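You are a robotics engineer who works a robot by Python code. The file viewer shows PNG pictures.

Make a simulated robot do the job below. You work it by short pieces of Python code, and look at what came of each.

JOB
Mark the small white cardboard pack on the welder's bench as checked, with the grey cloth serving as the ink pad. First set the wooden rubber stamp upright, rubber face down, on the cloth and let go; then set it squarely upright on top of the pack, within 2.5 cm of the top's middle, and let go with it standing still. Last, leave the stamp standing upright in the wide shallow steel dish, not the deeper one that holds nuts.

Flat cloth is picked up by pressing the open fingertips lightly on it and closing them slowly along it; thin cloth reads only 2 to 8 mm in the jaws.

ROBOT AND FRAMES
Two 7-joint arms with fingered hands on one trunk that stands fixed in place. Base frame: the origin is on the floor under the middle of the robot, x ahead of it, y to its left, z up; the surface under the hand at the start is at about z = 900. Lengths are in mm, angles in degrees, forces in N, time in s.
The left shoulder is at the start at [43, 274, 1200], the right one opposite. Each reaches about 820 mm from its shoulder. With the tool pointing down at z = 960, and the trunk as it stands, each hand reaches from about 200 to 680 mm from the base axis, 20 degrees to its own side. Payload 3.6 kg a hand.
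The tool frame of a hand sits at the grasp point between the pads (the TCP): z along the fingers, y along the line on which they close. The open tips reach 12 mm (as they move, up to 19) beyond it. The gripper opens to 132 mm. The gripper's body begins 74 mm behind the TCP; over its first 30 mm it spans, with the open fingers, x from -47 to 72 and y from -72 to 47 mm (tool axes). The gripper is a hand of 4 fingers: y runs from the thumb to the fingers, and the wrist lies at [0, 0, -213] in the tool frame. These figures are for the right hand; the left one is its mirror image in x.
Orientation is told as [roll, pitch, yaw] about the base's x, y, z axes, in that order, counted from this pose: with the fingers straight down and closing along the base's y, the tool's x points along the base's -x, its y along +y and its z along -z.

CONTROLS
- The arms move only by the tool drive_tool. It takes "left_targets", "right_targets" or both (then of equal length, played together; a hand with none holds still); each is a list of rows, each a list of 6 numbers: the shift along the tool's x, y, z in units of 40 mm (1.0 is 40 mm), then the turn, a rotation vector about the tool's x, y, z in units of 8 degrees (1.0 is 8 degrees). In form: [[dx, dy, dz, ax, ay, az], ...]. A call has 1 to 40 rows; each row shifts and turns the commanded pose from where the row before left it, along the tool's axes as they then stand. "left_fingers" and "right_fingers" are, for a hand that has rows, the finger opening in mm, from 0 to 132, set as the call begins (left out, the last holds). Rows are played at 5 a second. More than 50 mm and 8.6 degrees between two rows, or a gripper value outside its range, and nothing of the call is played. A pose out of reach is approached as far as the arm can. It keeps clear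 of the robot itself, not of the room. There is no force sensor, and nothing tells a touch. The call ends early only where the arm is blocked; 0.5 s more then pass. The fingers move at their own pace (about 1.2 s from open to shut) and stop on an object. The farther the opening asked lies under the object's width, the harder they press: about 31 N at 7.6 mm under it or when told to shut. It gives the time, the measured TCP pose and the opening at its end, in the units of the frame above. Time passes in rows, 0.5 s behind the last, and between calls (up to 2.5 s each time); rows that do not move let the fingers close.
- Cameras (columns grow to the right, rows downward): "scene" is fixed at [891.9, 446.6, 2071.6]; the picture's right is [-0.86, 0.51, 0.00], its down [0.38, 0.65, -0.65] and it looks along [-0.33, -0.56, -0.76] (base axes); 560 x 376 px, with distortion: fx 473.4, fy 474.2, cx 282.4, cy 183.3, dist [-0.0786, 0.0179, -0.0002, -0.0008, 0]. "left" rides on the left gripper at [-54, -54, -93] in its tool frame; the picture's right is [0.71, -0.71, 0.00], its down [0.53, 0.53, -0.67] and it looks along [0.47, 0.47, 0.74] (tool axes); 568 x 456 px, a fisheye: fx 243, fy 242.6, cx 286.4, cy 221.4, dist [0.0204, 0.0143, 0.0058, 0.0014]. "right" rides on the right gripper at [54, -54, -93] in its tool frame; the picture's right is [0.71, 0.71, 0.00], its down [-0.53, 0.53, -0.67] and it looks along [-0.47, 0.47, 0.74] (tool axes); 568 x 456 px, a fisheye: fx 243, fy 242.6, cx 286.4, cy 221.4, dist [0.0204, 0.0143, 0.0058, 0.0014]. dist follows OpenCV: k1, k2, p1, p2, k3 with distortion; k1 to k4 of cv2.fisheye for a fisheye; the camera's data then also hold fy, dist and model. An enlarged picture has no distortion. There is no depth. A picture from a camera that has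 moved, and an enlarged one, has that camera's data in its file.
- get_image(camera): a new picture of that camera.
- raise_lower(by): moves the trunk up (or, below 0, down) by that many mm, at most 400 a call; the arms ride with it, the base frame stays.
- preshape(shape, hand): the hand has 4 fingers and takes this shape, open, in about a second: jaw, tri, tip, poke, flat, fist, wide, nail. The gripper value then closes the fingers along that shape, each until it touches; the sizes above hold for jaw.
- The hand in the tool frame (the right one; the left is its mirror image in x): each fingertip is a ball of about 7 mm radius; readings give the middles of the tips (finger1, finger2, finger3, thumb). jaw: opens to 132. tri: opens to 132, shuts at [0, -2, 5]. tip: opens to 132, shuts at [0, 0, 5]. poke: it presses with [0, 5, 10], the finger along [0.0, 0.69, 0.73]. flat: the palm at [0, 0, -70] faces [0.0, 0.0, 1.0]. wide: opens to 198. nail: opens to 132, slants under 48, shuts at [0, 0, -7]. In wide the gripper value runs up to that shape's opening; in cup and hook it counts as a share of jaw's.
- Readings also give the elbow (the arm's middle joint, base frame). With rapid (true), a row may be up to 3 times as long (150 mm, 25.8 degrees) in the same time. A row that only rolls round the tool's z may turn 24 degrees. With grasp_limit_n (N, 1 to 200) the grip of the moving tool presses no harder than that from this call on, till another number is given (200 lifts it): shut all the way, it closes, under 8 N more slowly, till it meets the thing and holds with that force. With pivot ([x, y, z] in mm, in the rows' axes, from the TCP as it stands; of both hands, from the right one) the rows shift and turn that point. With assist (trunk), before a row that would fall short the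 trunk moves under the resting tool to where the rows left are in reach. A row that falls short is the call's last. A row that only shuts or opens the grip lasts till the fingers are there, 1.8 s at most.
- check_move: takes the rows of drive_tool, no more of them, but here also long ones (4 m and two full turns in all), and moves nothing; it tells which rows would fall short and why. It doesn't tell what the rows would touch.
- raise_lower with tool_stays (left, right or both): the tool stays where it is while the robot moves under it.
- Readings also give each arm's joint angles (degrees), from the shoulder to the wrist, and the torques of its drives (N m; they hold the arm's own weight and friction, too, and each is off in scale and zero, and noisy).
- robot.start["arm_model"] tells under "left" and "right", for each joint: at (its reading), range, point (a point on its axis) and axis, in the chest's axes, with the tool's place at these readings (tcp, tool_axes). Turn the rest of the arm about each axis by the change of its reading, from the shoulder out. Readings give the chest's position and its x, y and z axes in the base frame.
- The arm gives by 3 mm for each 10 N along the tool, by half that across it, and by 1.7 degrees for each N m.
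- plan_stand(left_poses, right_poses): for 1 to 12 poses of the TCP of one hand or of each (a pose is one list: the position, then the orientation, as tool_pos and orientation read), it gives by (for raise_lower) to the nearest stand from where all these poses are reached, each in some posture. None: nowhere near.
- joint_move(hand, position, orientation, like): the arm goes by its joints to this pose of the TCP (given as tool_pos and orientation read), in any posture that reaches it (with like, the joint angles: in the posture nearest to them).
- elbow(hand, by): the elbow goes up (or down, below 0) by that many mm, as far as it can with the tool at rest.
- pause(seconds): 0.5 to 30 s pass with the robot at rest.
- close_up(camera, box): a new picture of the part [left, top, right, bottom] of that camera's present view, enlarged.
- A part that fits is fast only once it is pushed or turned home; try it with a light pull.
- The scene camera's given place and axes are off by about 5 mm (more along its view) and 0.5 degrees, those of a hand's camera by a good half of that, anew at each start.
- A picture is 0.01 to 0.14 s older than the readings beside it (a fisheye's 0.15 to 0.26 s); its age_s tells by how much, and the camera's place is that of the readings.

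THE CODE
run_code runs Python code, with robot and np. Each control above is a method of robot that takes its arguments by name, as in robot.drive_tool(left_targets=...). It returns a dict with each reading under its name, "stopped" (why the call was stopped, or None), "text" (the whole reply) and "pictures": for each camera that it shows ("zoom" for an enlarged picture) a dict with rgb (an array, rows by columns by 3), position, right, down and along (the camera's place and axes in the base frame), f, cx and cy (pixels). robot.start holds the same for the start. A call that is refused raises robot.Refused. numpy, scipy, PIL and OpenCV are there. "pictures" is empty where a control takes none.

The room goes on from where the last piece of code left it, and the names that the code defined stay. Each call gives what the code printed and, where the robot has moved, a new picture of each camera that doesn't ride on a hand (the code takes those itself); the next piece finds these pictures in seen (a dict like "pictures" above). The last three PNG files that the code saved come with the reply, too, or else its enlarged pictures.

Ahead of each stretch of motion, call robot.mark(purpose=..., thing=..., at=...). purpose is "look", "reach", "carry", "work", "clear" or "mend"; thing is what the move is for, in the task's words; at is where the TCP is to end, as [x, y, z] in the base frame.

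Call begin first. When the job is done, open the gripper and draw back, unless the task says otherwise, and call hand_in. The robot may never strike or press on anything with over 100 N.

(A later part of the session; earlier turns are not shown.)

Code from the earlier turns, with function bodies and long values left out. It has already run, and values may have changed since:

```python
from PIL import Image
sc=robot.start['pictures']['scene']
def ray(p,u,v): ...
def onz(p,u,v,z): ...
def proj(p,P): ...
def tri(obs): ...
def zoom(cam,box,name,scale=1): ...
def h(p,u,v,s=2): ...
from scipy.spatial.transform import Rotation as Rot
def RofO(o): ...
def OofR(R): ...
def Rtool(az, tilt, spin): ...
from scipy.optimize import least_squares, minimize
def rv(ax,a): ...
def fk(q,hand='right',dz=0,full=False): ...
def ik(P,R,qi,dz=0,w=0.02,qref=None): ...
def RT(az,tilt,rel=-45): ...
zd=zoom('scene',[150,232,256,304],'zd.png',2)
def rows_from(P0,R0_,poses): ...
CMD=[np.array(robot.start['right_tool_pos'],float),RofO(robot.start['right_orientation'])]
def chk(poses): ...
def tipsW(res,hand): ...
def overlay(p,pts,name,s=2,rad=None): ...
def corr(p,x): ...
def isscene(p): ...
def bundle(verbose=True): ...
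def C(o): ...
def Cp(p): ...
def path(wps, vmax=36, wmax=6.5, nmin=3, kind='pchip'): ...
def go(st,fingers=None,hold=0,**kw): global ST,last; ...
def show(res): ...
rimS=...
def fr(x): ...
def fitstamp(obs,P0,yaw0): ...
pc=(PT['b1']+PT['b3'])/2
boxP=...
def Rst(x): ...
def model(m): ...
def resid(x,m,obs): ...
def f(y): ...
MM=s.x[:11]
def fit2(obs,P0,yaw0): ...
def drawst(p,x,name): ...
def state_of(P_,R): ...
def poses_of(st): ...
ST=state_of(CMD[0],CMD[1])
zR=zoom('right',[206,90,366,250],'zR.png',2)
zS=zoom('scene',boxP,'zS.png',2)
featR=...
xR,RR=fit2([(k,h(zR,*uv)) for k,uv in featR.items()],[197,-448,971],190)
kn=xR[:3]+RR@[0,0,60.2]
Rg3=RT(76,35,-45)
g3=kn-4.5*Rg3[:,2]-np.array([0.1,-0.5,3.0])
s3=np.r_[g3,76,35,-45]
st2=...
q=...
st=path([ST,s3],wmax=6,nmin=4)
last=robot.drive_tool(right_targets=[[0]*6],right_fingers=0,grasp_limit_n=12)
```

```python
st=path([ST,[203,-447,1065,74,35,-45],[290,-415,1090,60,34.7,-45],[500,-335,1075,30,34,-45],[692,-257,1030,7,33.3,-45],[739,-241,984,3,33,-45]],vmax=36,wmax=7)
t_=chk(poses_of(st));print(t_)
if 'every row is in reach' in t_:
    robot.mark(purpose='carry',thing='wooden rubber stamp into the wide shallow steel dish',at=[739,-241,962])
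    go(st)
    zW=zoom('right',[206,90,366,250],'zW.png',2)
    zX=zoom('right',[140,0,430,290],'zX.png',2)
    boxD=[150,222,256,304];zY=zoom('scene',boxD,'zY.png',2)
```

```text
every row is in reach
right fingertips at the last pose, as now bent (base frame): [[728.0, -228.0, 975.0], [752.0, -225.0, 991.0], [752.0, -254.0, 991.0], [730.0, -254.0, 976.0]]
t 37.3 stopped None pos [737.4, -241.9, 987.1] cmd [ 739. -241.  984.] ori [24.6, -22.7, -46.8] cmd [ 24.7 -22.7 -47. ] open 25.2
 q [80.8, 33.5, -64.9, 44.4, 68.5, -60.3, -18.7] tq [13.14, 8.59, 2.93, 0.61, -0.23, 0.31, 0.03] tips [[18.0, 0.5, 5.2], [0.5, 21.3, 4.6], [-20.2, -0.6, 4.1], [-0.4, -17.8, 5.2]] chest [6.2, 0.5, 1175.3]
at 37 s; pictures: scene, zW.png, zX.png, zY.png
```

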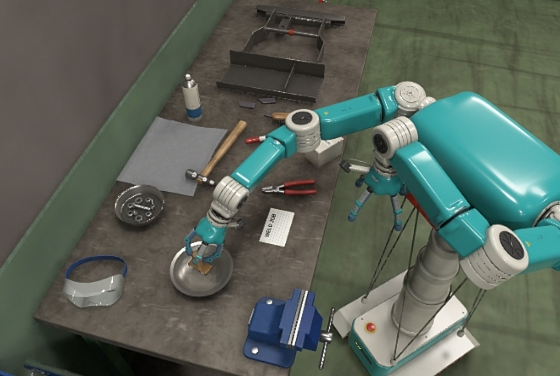

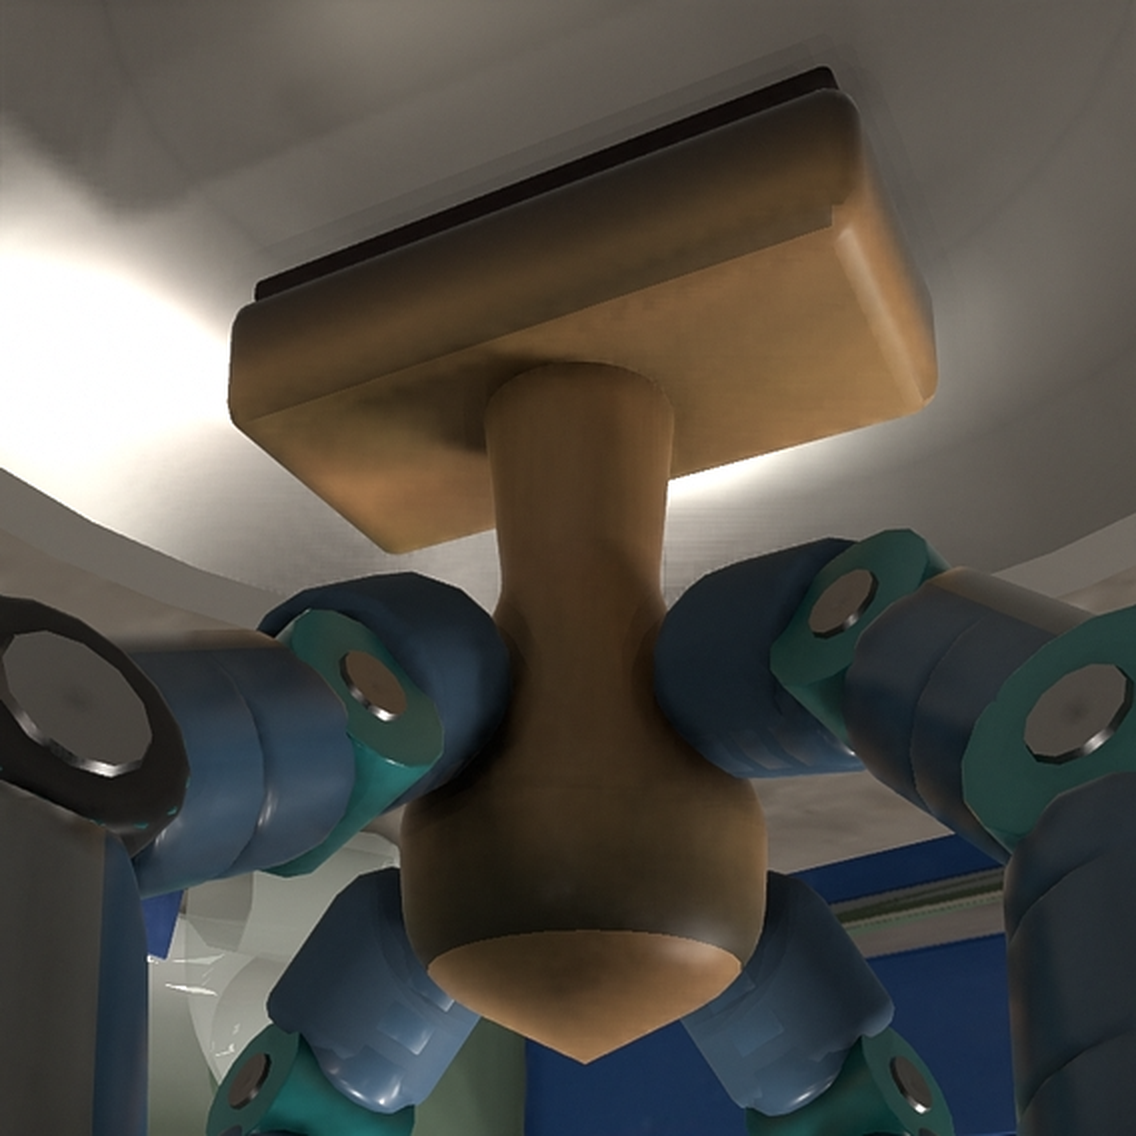

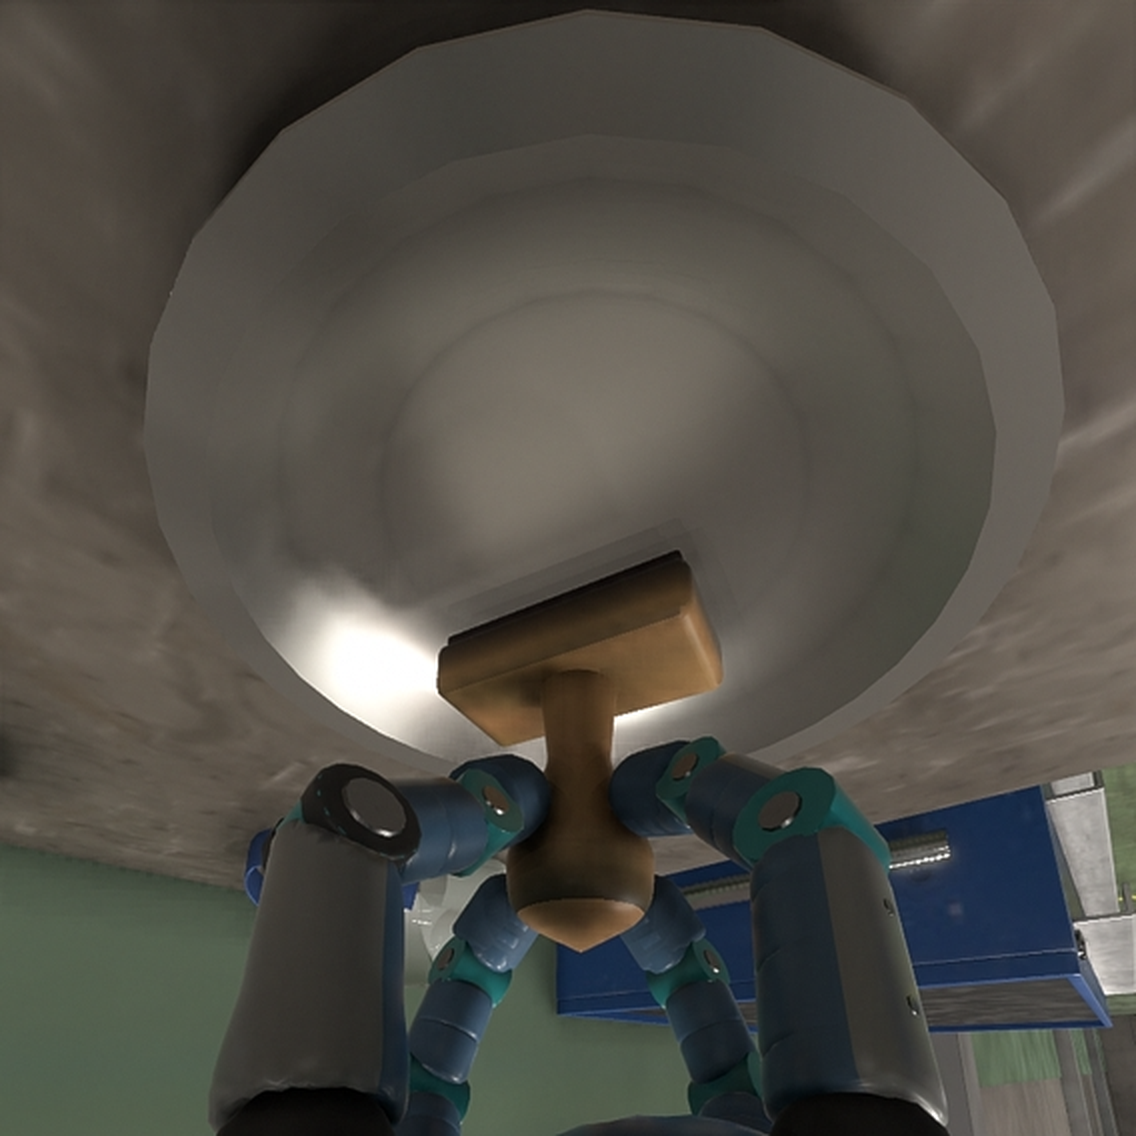

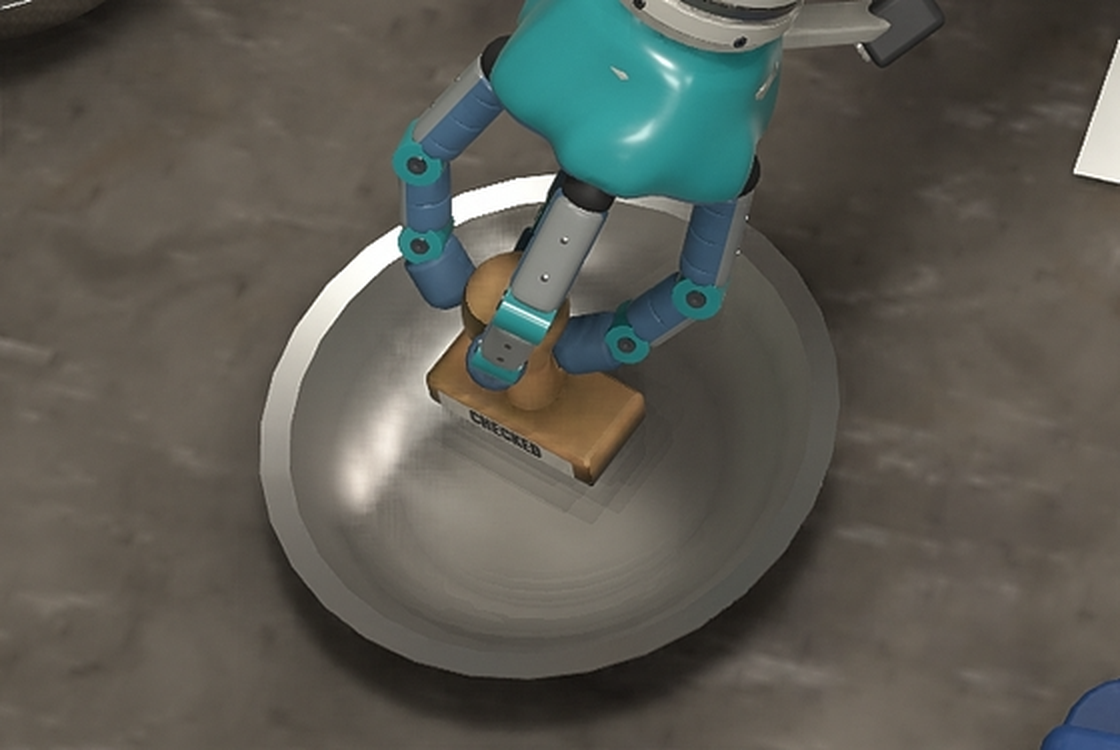

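```python
featW=dict(r1=(827,66),r2=(256,283),t1=(832,225),t2=(921,409),t3=(398,554),t4=(243,423),apex=(585,1064),capL=(429,970),capR=(741,968),capN=(585,930))
xW,RW=fit2([(k,h(zW,*uv)) for k,uv in featW.items()],[741,-241,923],123)
rimX=[(588,9),(762,28),(907,100),(1005,200),(1055,306),(1064,410),(1048,495),(1000,600),(900,695),(416,47),(281,131),(194,238),(151,341),(145,438),(160,520),(230,650),(320,725)]
def fr(x,sets):
    out=[]
    for p,L in sets:
        for u,v in L:
            X=onz(*C(h(p,u,v)),x[2]);out.append(np.hypot(X[0]-x[0],X[1]-x[1])-x[3])
    return out
s=least_squares(fr,[740,-240,925,85],args=([(zd,rimS),(zX,rimX)],));print('rim',s.x,np.std(s.fun));DISH=s.x
inner=[(590,290),(690,310),(760,355),(803,420),(808,480),(790,545),(500,308),(435,360),(392,430),(385,500),(398,570)]
mid_=[(590,178),(700,195),(800,245),(880,330),(915,430),(905,530),(480,200),(380,260),(305,360),(283,450),(295,540)]
for nm,L in (('inner',inner),('mid',mid_)):
    s=least_squares(lambda y:fr([DISH[0],DISH[1],y[0],y[1]],[(zX,L)]),[903,45]);print(nm,s.x,np.std(s.fun))
print('shadow corner',onz(*C(h(zY,592,523)),900),onz(*C(h(zY,592,523)),903),'stamp corner',xW[:3]+RW@np.array(model(MM)['r4']))
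```

```text
face [ 742.9 -242.4  923.8] tilt [-0.5 -0.6] long axis 119.1 rms 0.14 corners z [923.4 924.  924.2 923.5] knob [ 742.3 -241.9  984. ]
rim [ 740.9 -239.9  925.9   87.9] 0.6645352982051148
inner [897.3  50.3] 0.7617221782011355
mid [909.2  68.8] 0.7419646017368294
shadow corner [ 742.8 -214.7  900. ] [ 743.2 -213.   903. ] stamp corner [ 740.9 -210.6  923.5]
at 37 s; pictures: none, as the robot has not moved
```

```python
Rc=Rot.from_rotvec([0.5,0.6,0],degrees=True).as_matrix()
tgt=state_of([738,-239.5,959.5],Rc@CMD[1]);print(tgt)
st=path([ST,tgt],vmax=9)
t_=chk(poses_of(st));print(t_)
if 'every row is in reach' in t_:
    robot.mark(purpose='carry',thing='wooden rubber stamp into the wide shallow steel dish',at=[float(x) for x in tgt[:3]])
    go(st)
    zZ=zoom('right',[206,90,366,250],'zZ.png',2)
    zZ2=zoom('scene',boxD,'zZ2.png',2)
```

```text
[ 738.  -239.5  959.5    3.8   32.4  -46. ]
every row is in reach
right fingertips at the last pose, as now bent (base frame): [[728.0, -227.0, 952.0], [751.0, -224.0, 966.0], [751.0, -253.0, 967.0], [729.0, -252.0, 951.0]]
t 39.5 stopped None pos [737.2, -239.8, 962.4] cmd [ 738.  -239.5  959.5] ori [24.5, -22.2, -46.7] cmd [ 24.6 -21.9 -47. ] open 25.1
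 q [78.9, 32.1, -64.9, 43.1, 67.9, -58.6, -18.9] tq [12.16, 7.95, 2.58, 0.37, -0.11, 0.09, 0.0] tips [[18.0, 0.5, 5.2], [0.5, 21.3, 4.6], [-20.2, -0.6, 4.1], [-0.2, -17.4, 4.6]] chest [6.1, 0.7, 1175.3]
at 40 s; pictures: scene, zZ.png, zZ2.png
```

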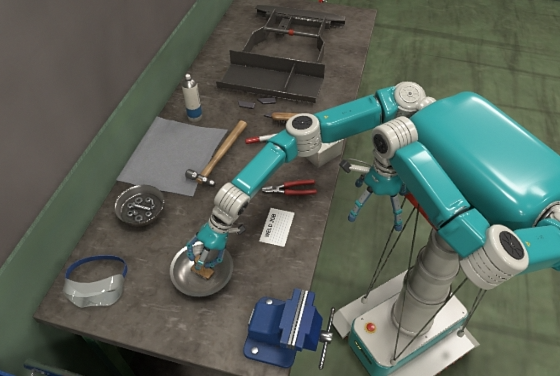

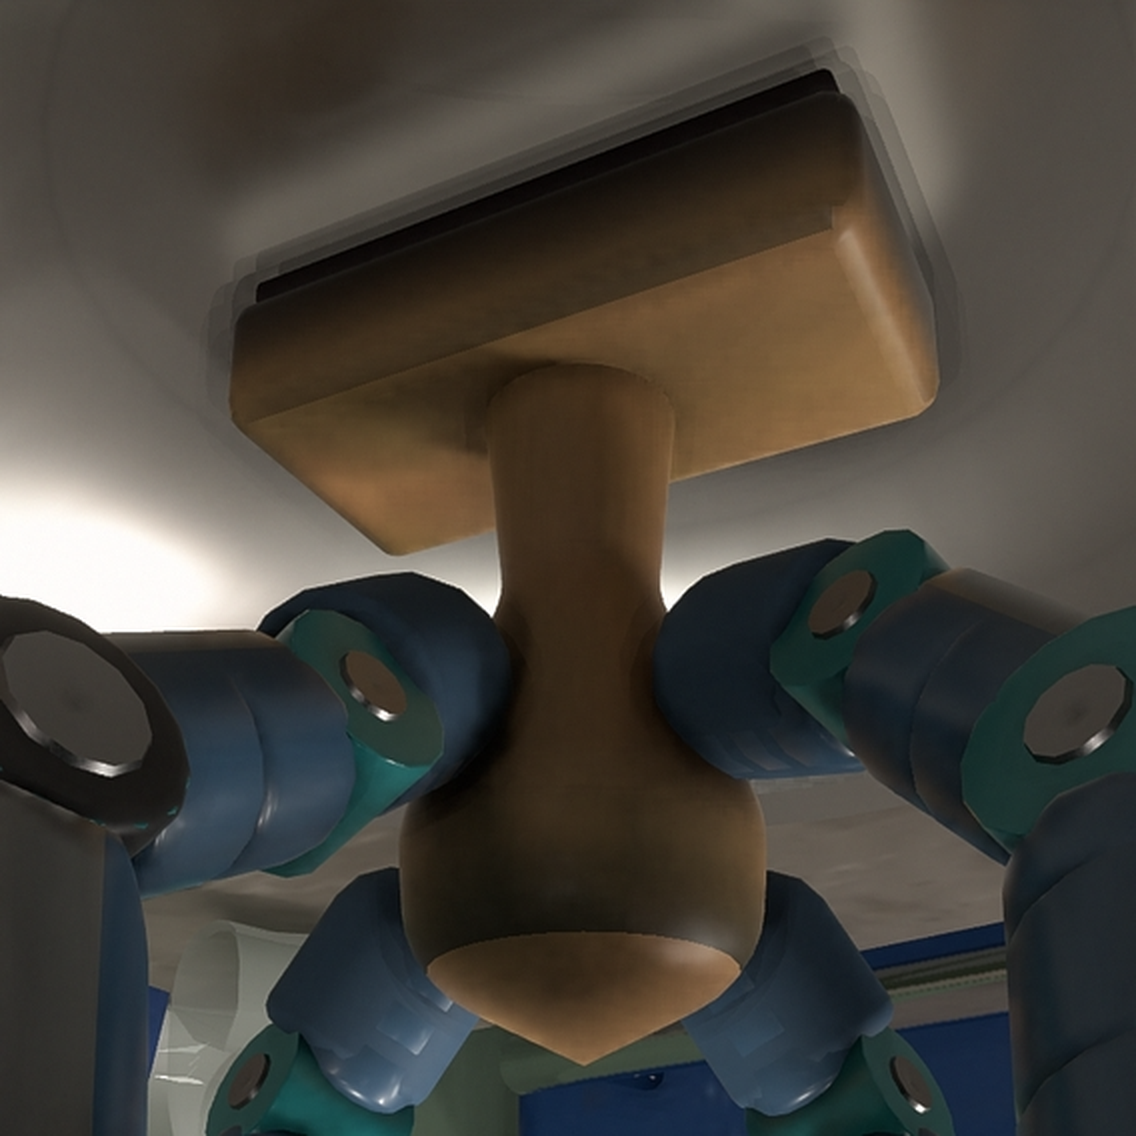

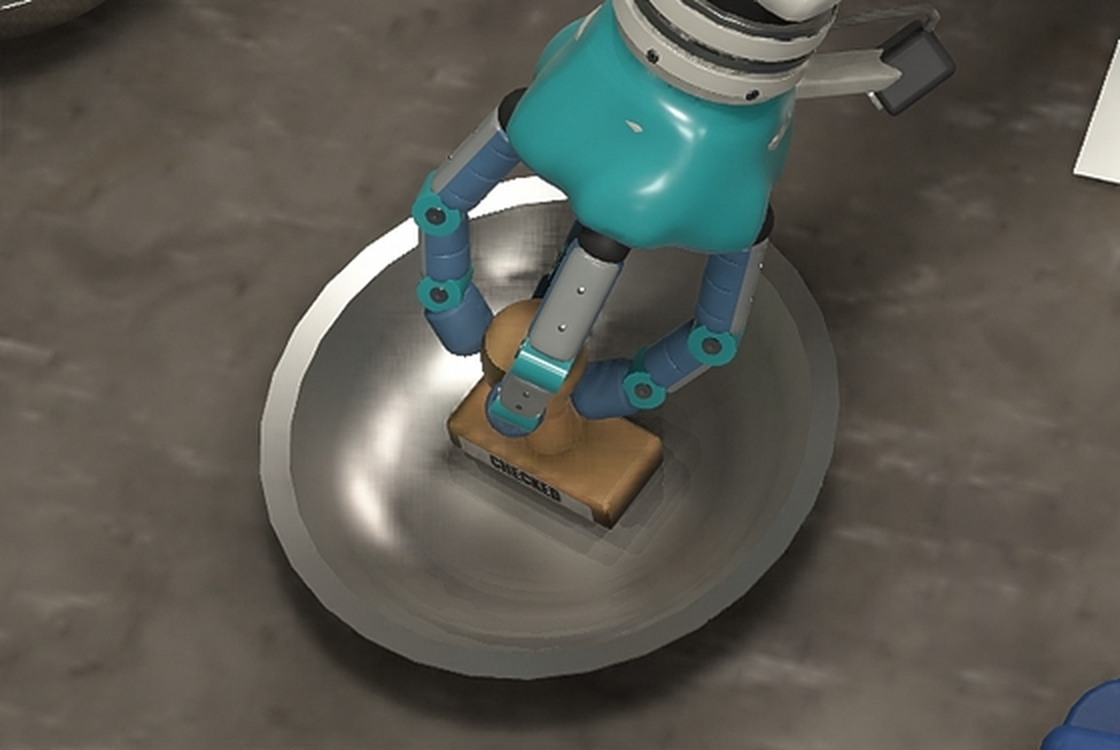

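```python
end=np.r_[600,-262,1130,ST[3],ST[4]-6,ST[5]]
st=path([ST,np.r_[ST[:3]-60*CMD[1][:,2],ST[3:]],end],vmax=32)
t_=chk(poses_of(st));print(t_)
if 'every row is in reach' in t_:
    robot.mark(purpose='clear',thing='wooden rubber stamp in the wide shallow steel dish',at=[float(x) for x in end[:3]])
    last=robot.drive_tool(right_targets=[[0]*6],right_fingers=84);show(last)
    go(st)
    f1=zoom('scene',boxD,'f1.png',2)
    Rf=robot.get_image(camera='right')['pictures']['right'];u,v=proj(Rf,[741,-240,930])
    f2=zoom('right',[int(u-45),int(v-45),int(u+45),int(v+45)],'f2.png',2)
    a=robot.get_image(camera='scene')['pictures']['scene']['rgb']
    Image.fromarray(np.vstack([sc['rgb'],a])).resize((840,1128),Image.LANCZOS).save('f3.png')
```

```text
every row is in reach
right fingertips at the last pose, as now bent (base frame): [[588.0, -250.0, 1123.0], [613.0, -246.0, 1135.0], [613.0, -275.0, 1136.0], [590.0, -274.0, 1123.0]]
t 41.0 stopped None pos [736.3, -239.8, 962.7] cmd [ 738.  -239.5  959.5] ori [24.8, -21.9, -46.9] cmd [ 24.6 -21.9 -47. ] open 83.6
 q [78.7, 32.2, -64.7, 43.4, 68.0, -58.3, -18.7] tq [13.44, 7.83, 2.93, 0.45, -0.17, 0.27, 0.0] tips [[49.3, 0.4, 4.3], [0.2, 48.1, 5.2], [-48.4, 0.1, 5.0], [-1.0, -47.6, 6.6]] chest [6.2, 0.6, 1175.3]
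t 43.3 stopped None pos [597.9, -261.9, 1133.0] cmd [ 600. -262. 1130.] ori [19.7, -18.1, -45.3] cmd [ 19.7 -18.  -45.3] open 84.2
 q [88.6, 59.3, -61.1, 86.6, 80.7, -85.2, -1.4] tq [10.88, 5.72, 4.12, -0.72, -0.16, 0.14, -0.04] tips [[49.3, 0.4, 4.3], [0.2, 48.1, 5.2], [-48.4, 0.1, 5.0], [-1.0, -47.6, 6.6]] chest [5.2, 1.2, 1170.0]
at 43 s; pictures: scene, f1.png, f2.png, f3.png
```

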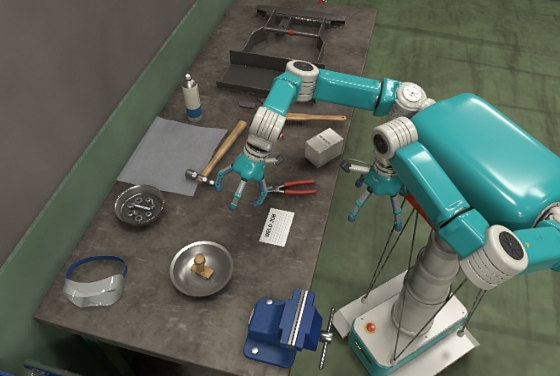

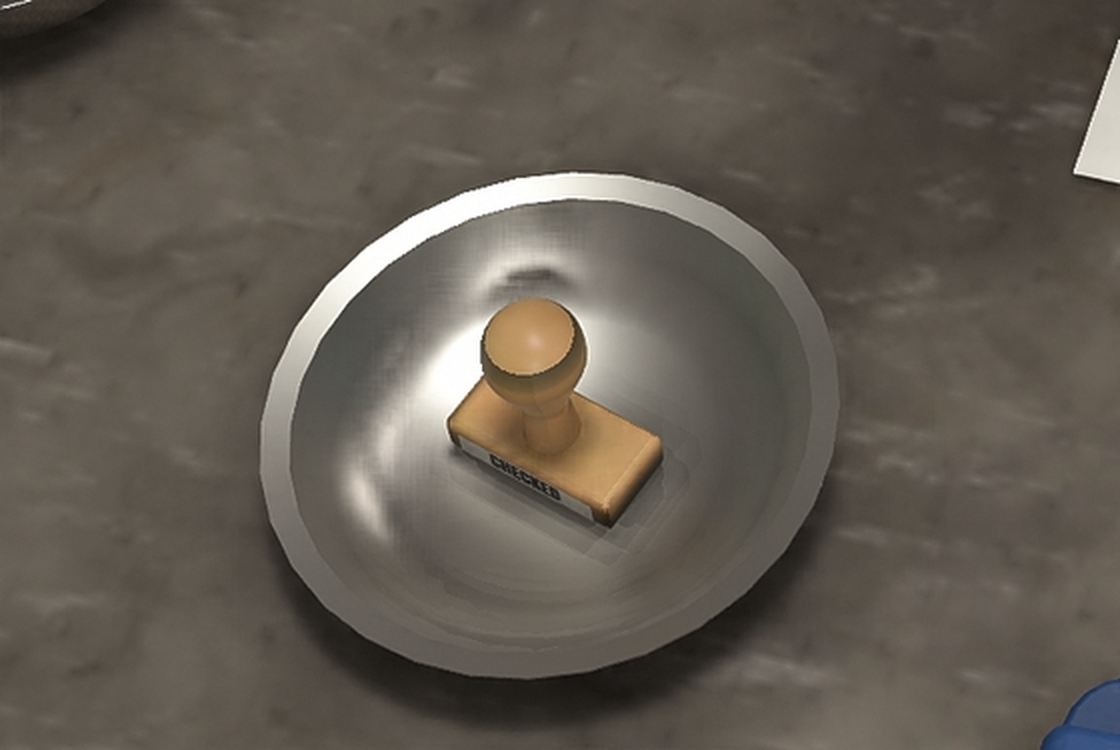

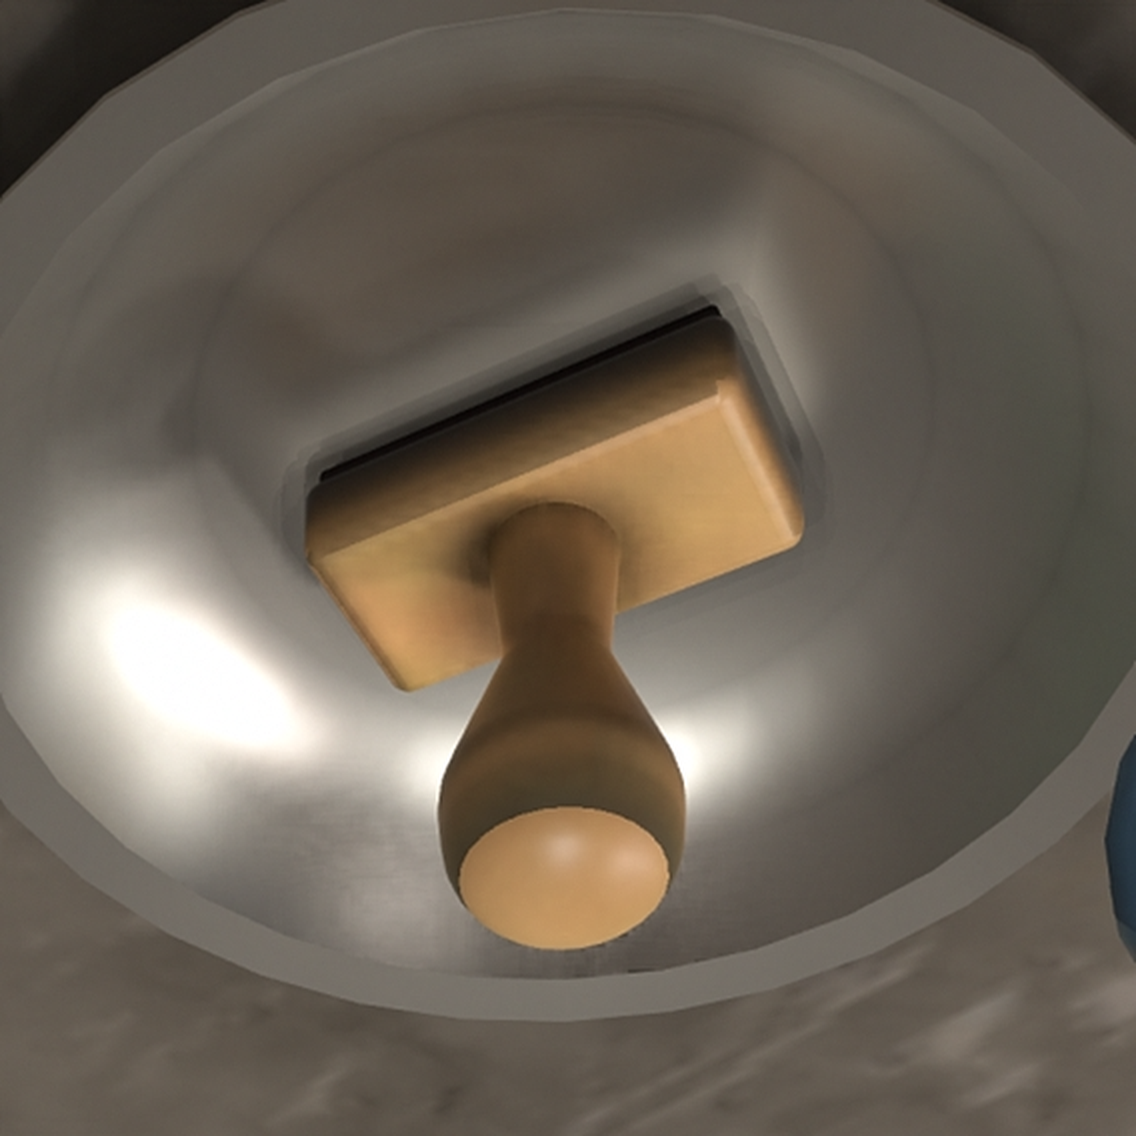

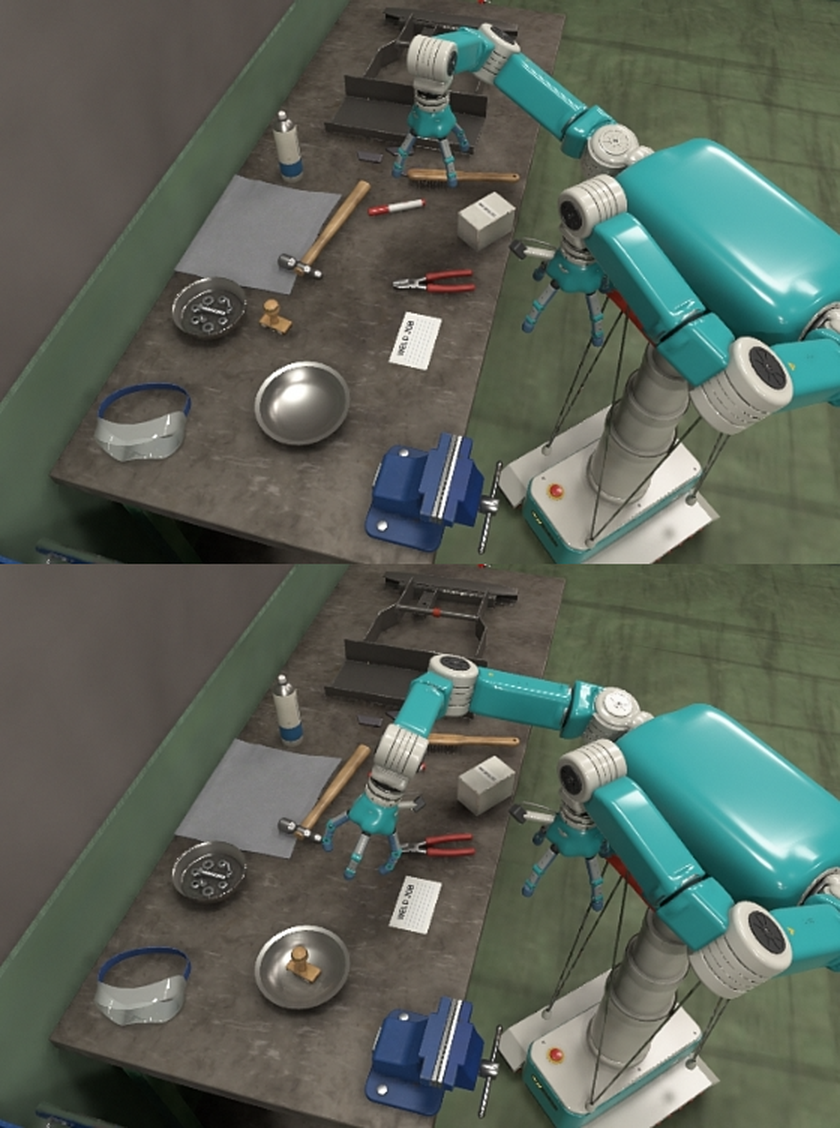

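Request:
hand_in()

```text
Handed in.
```

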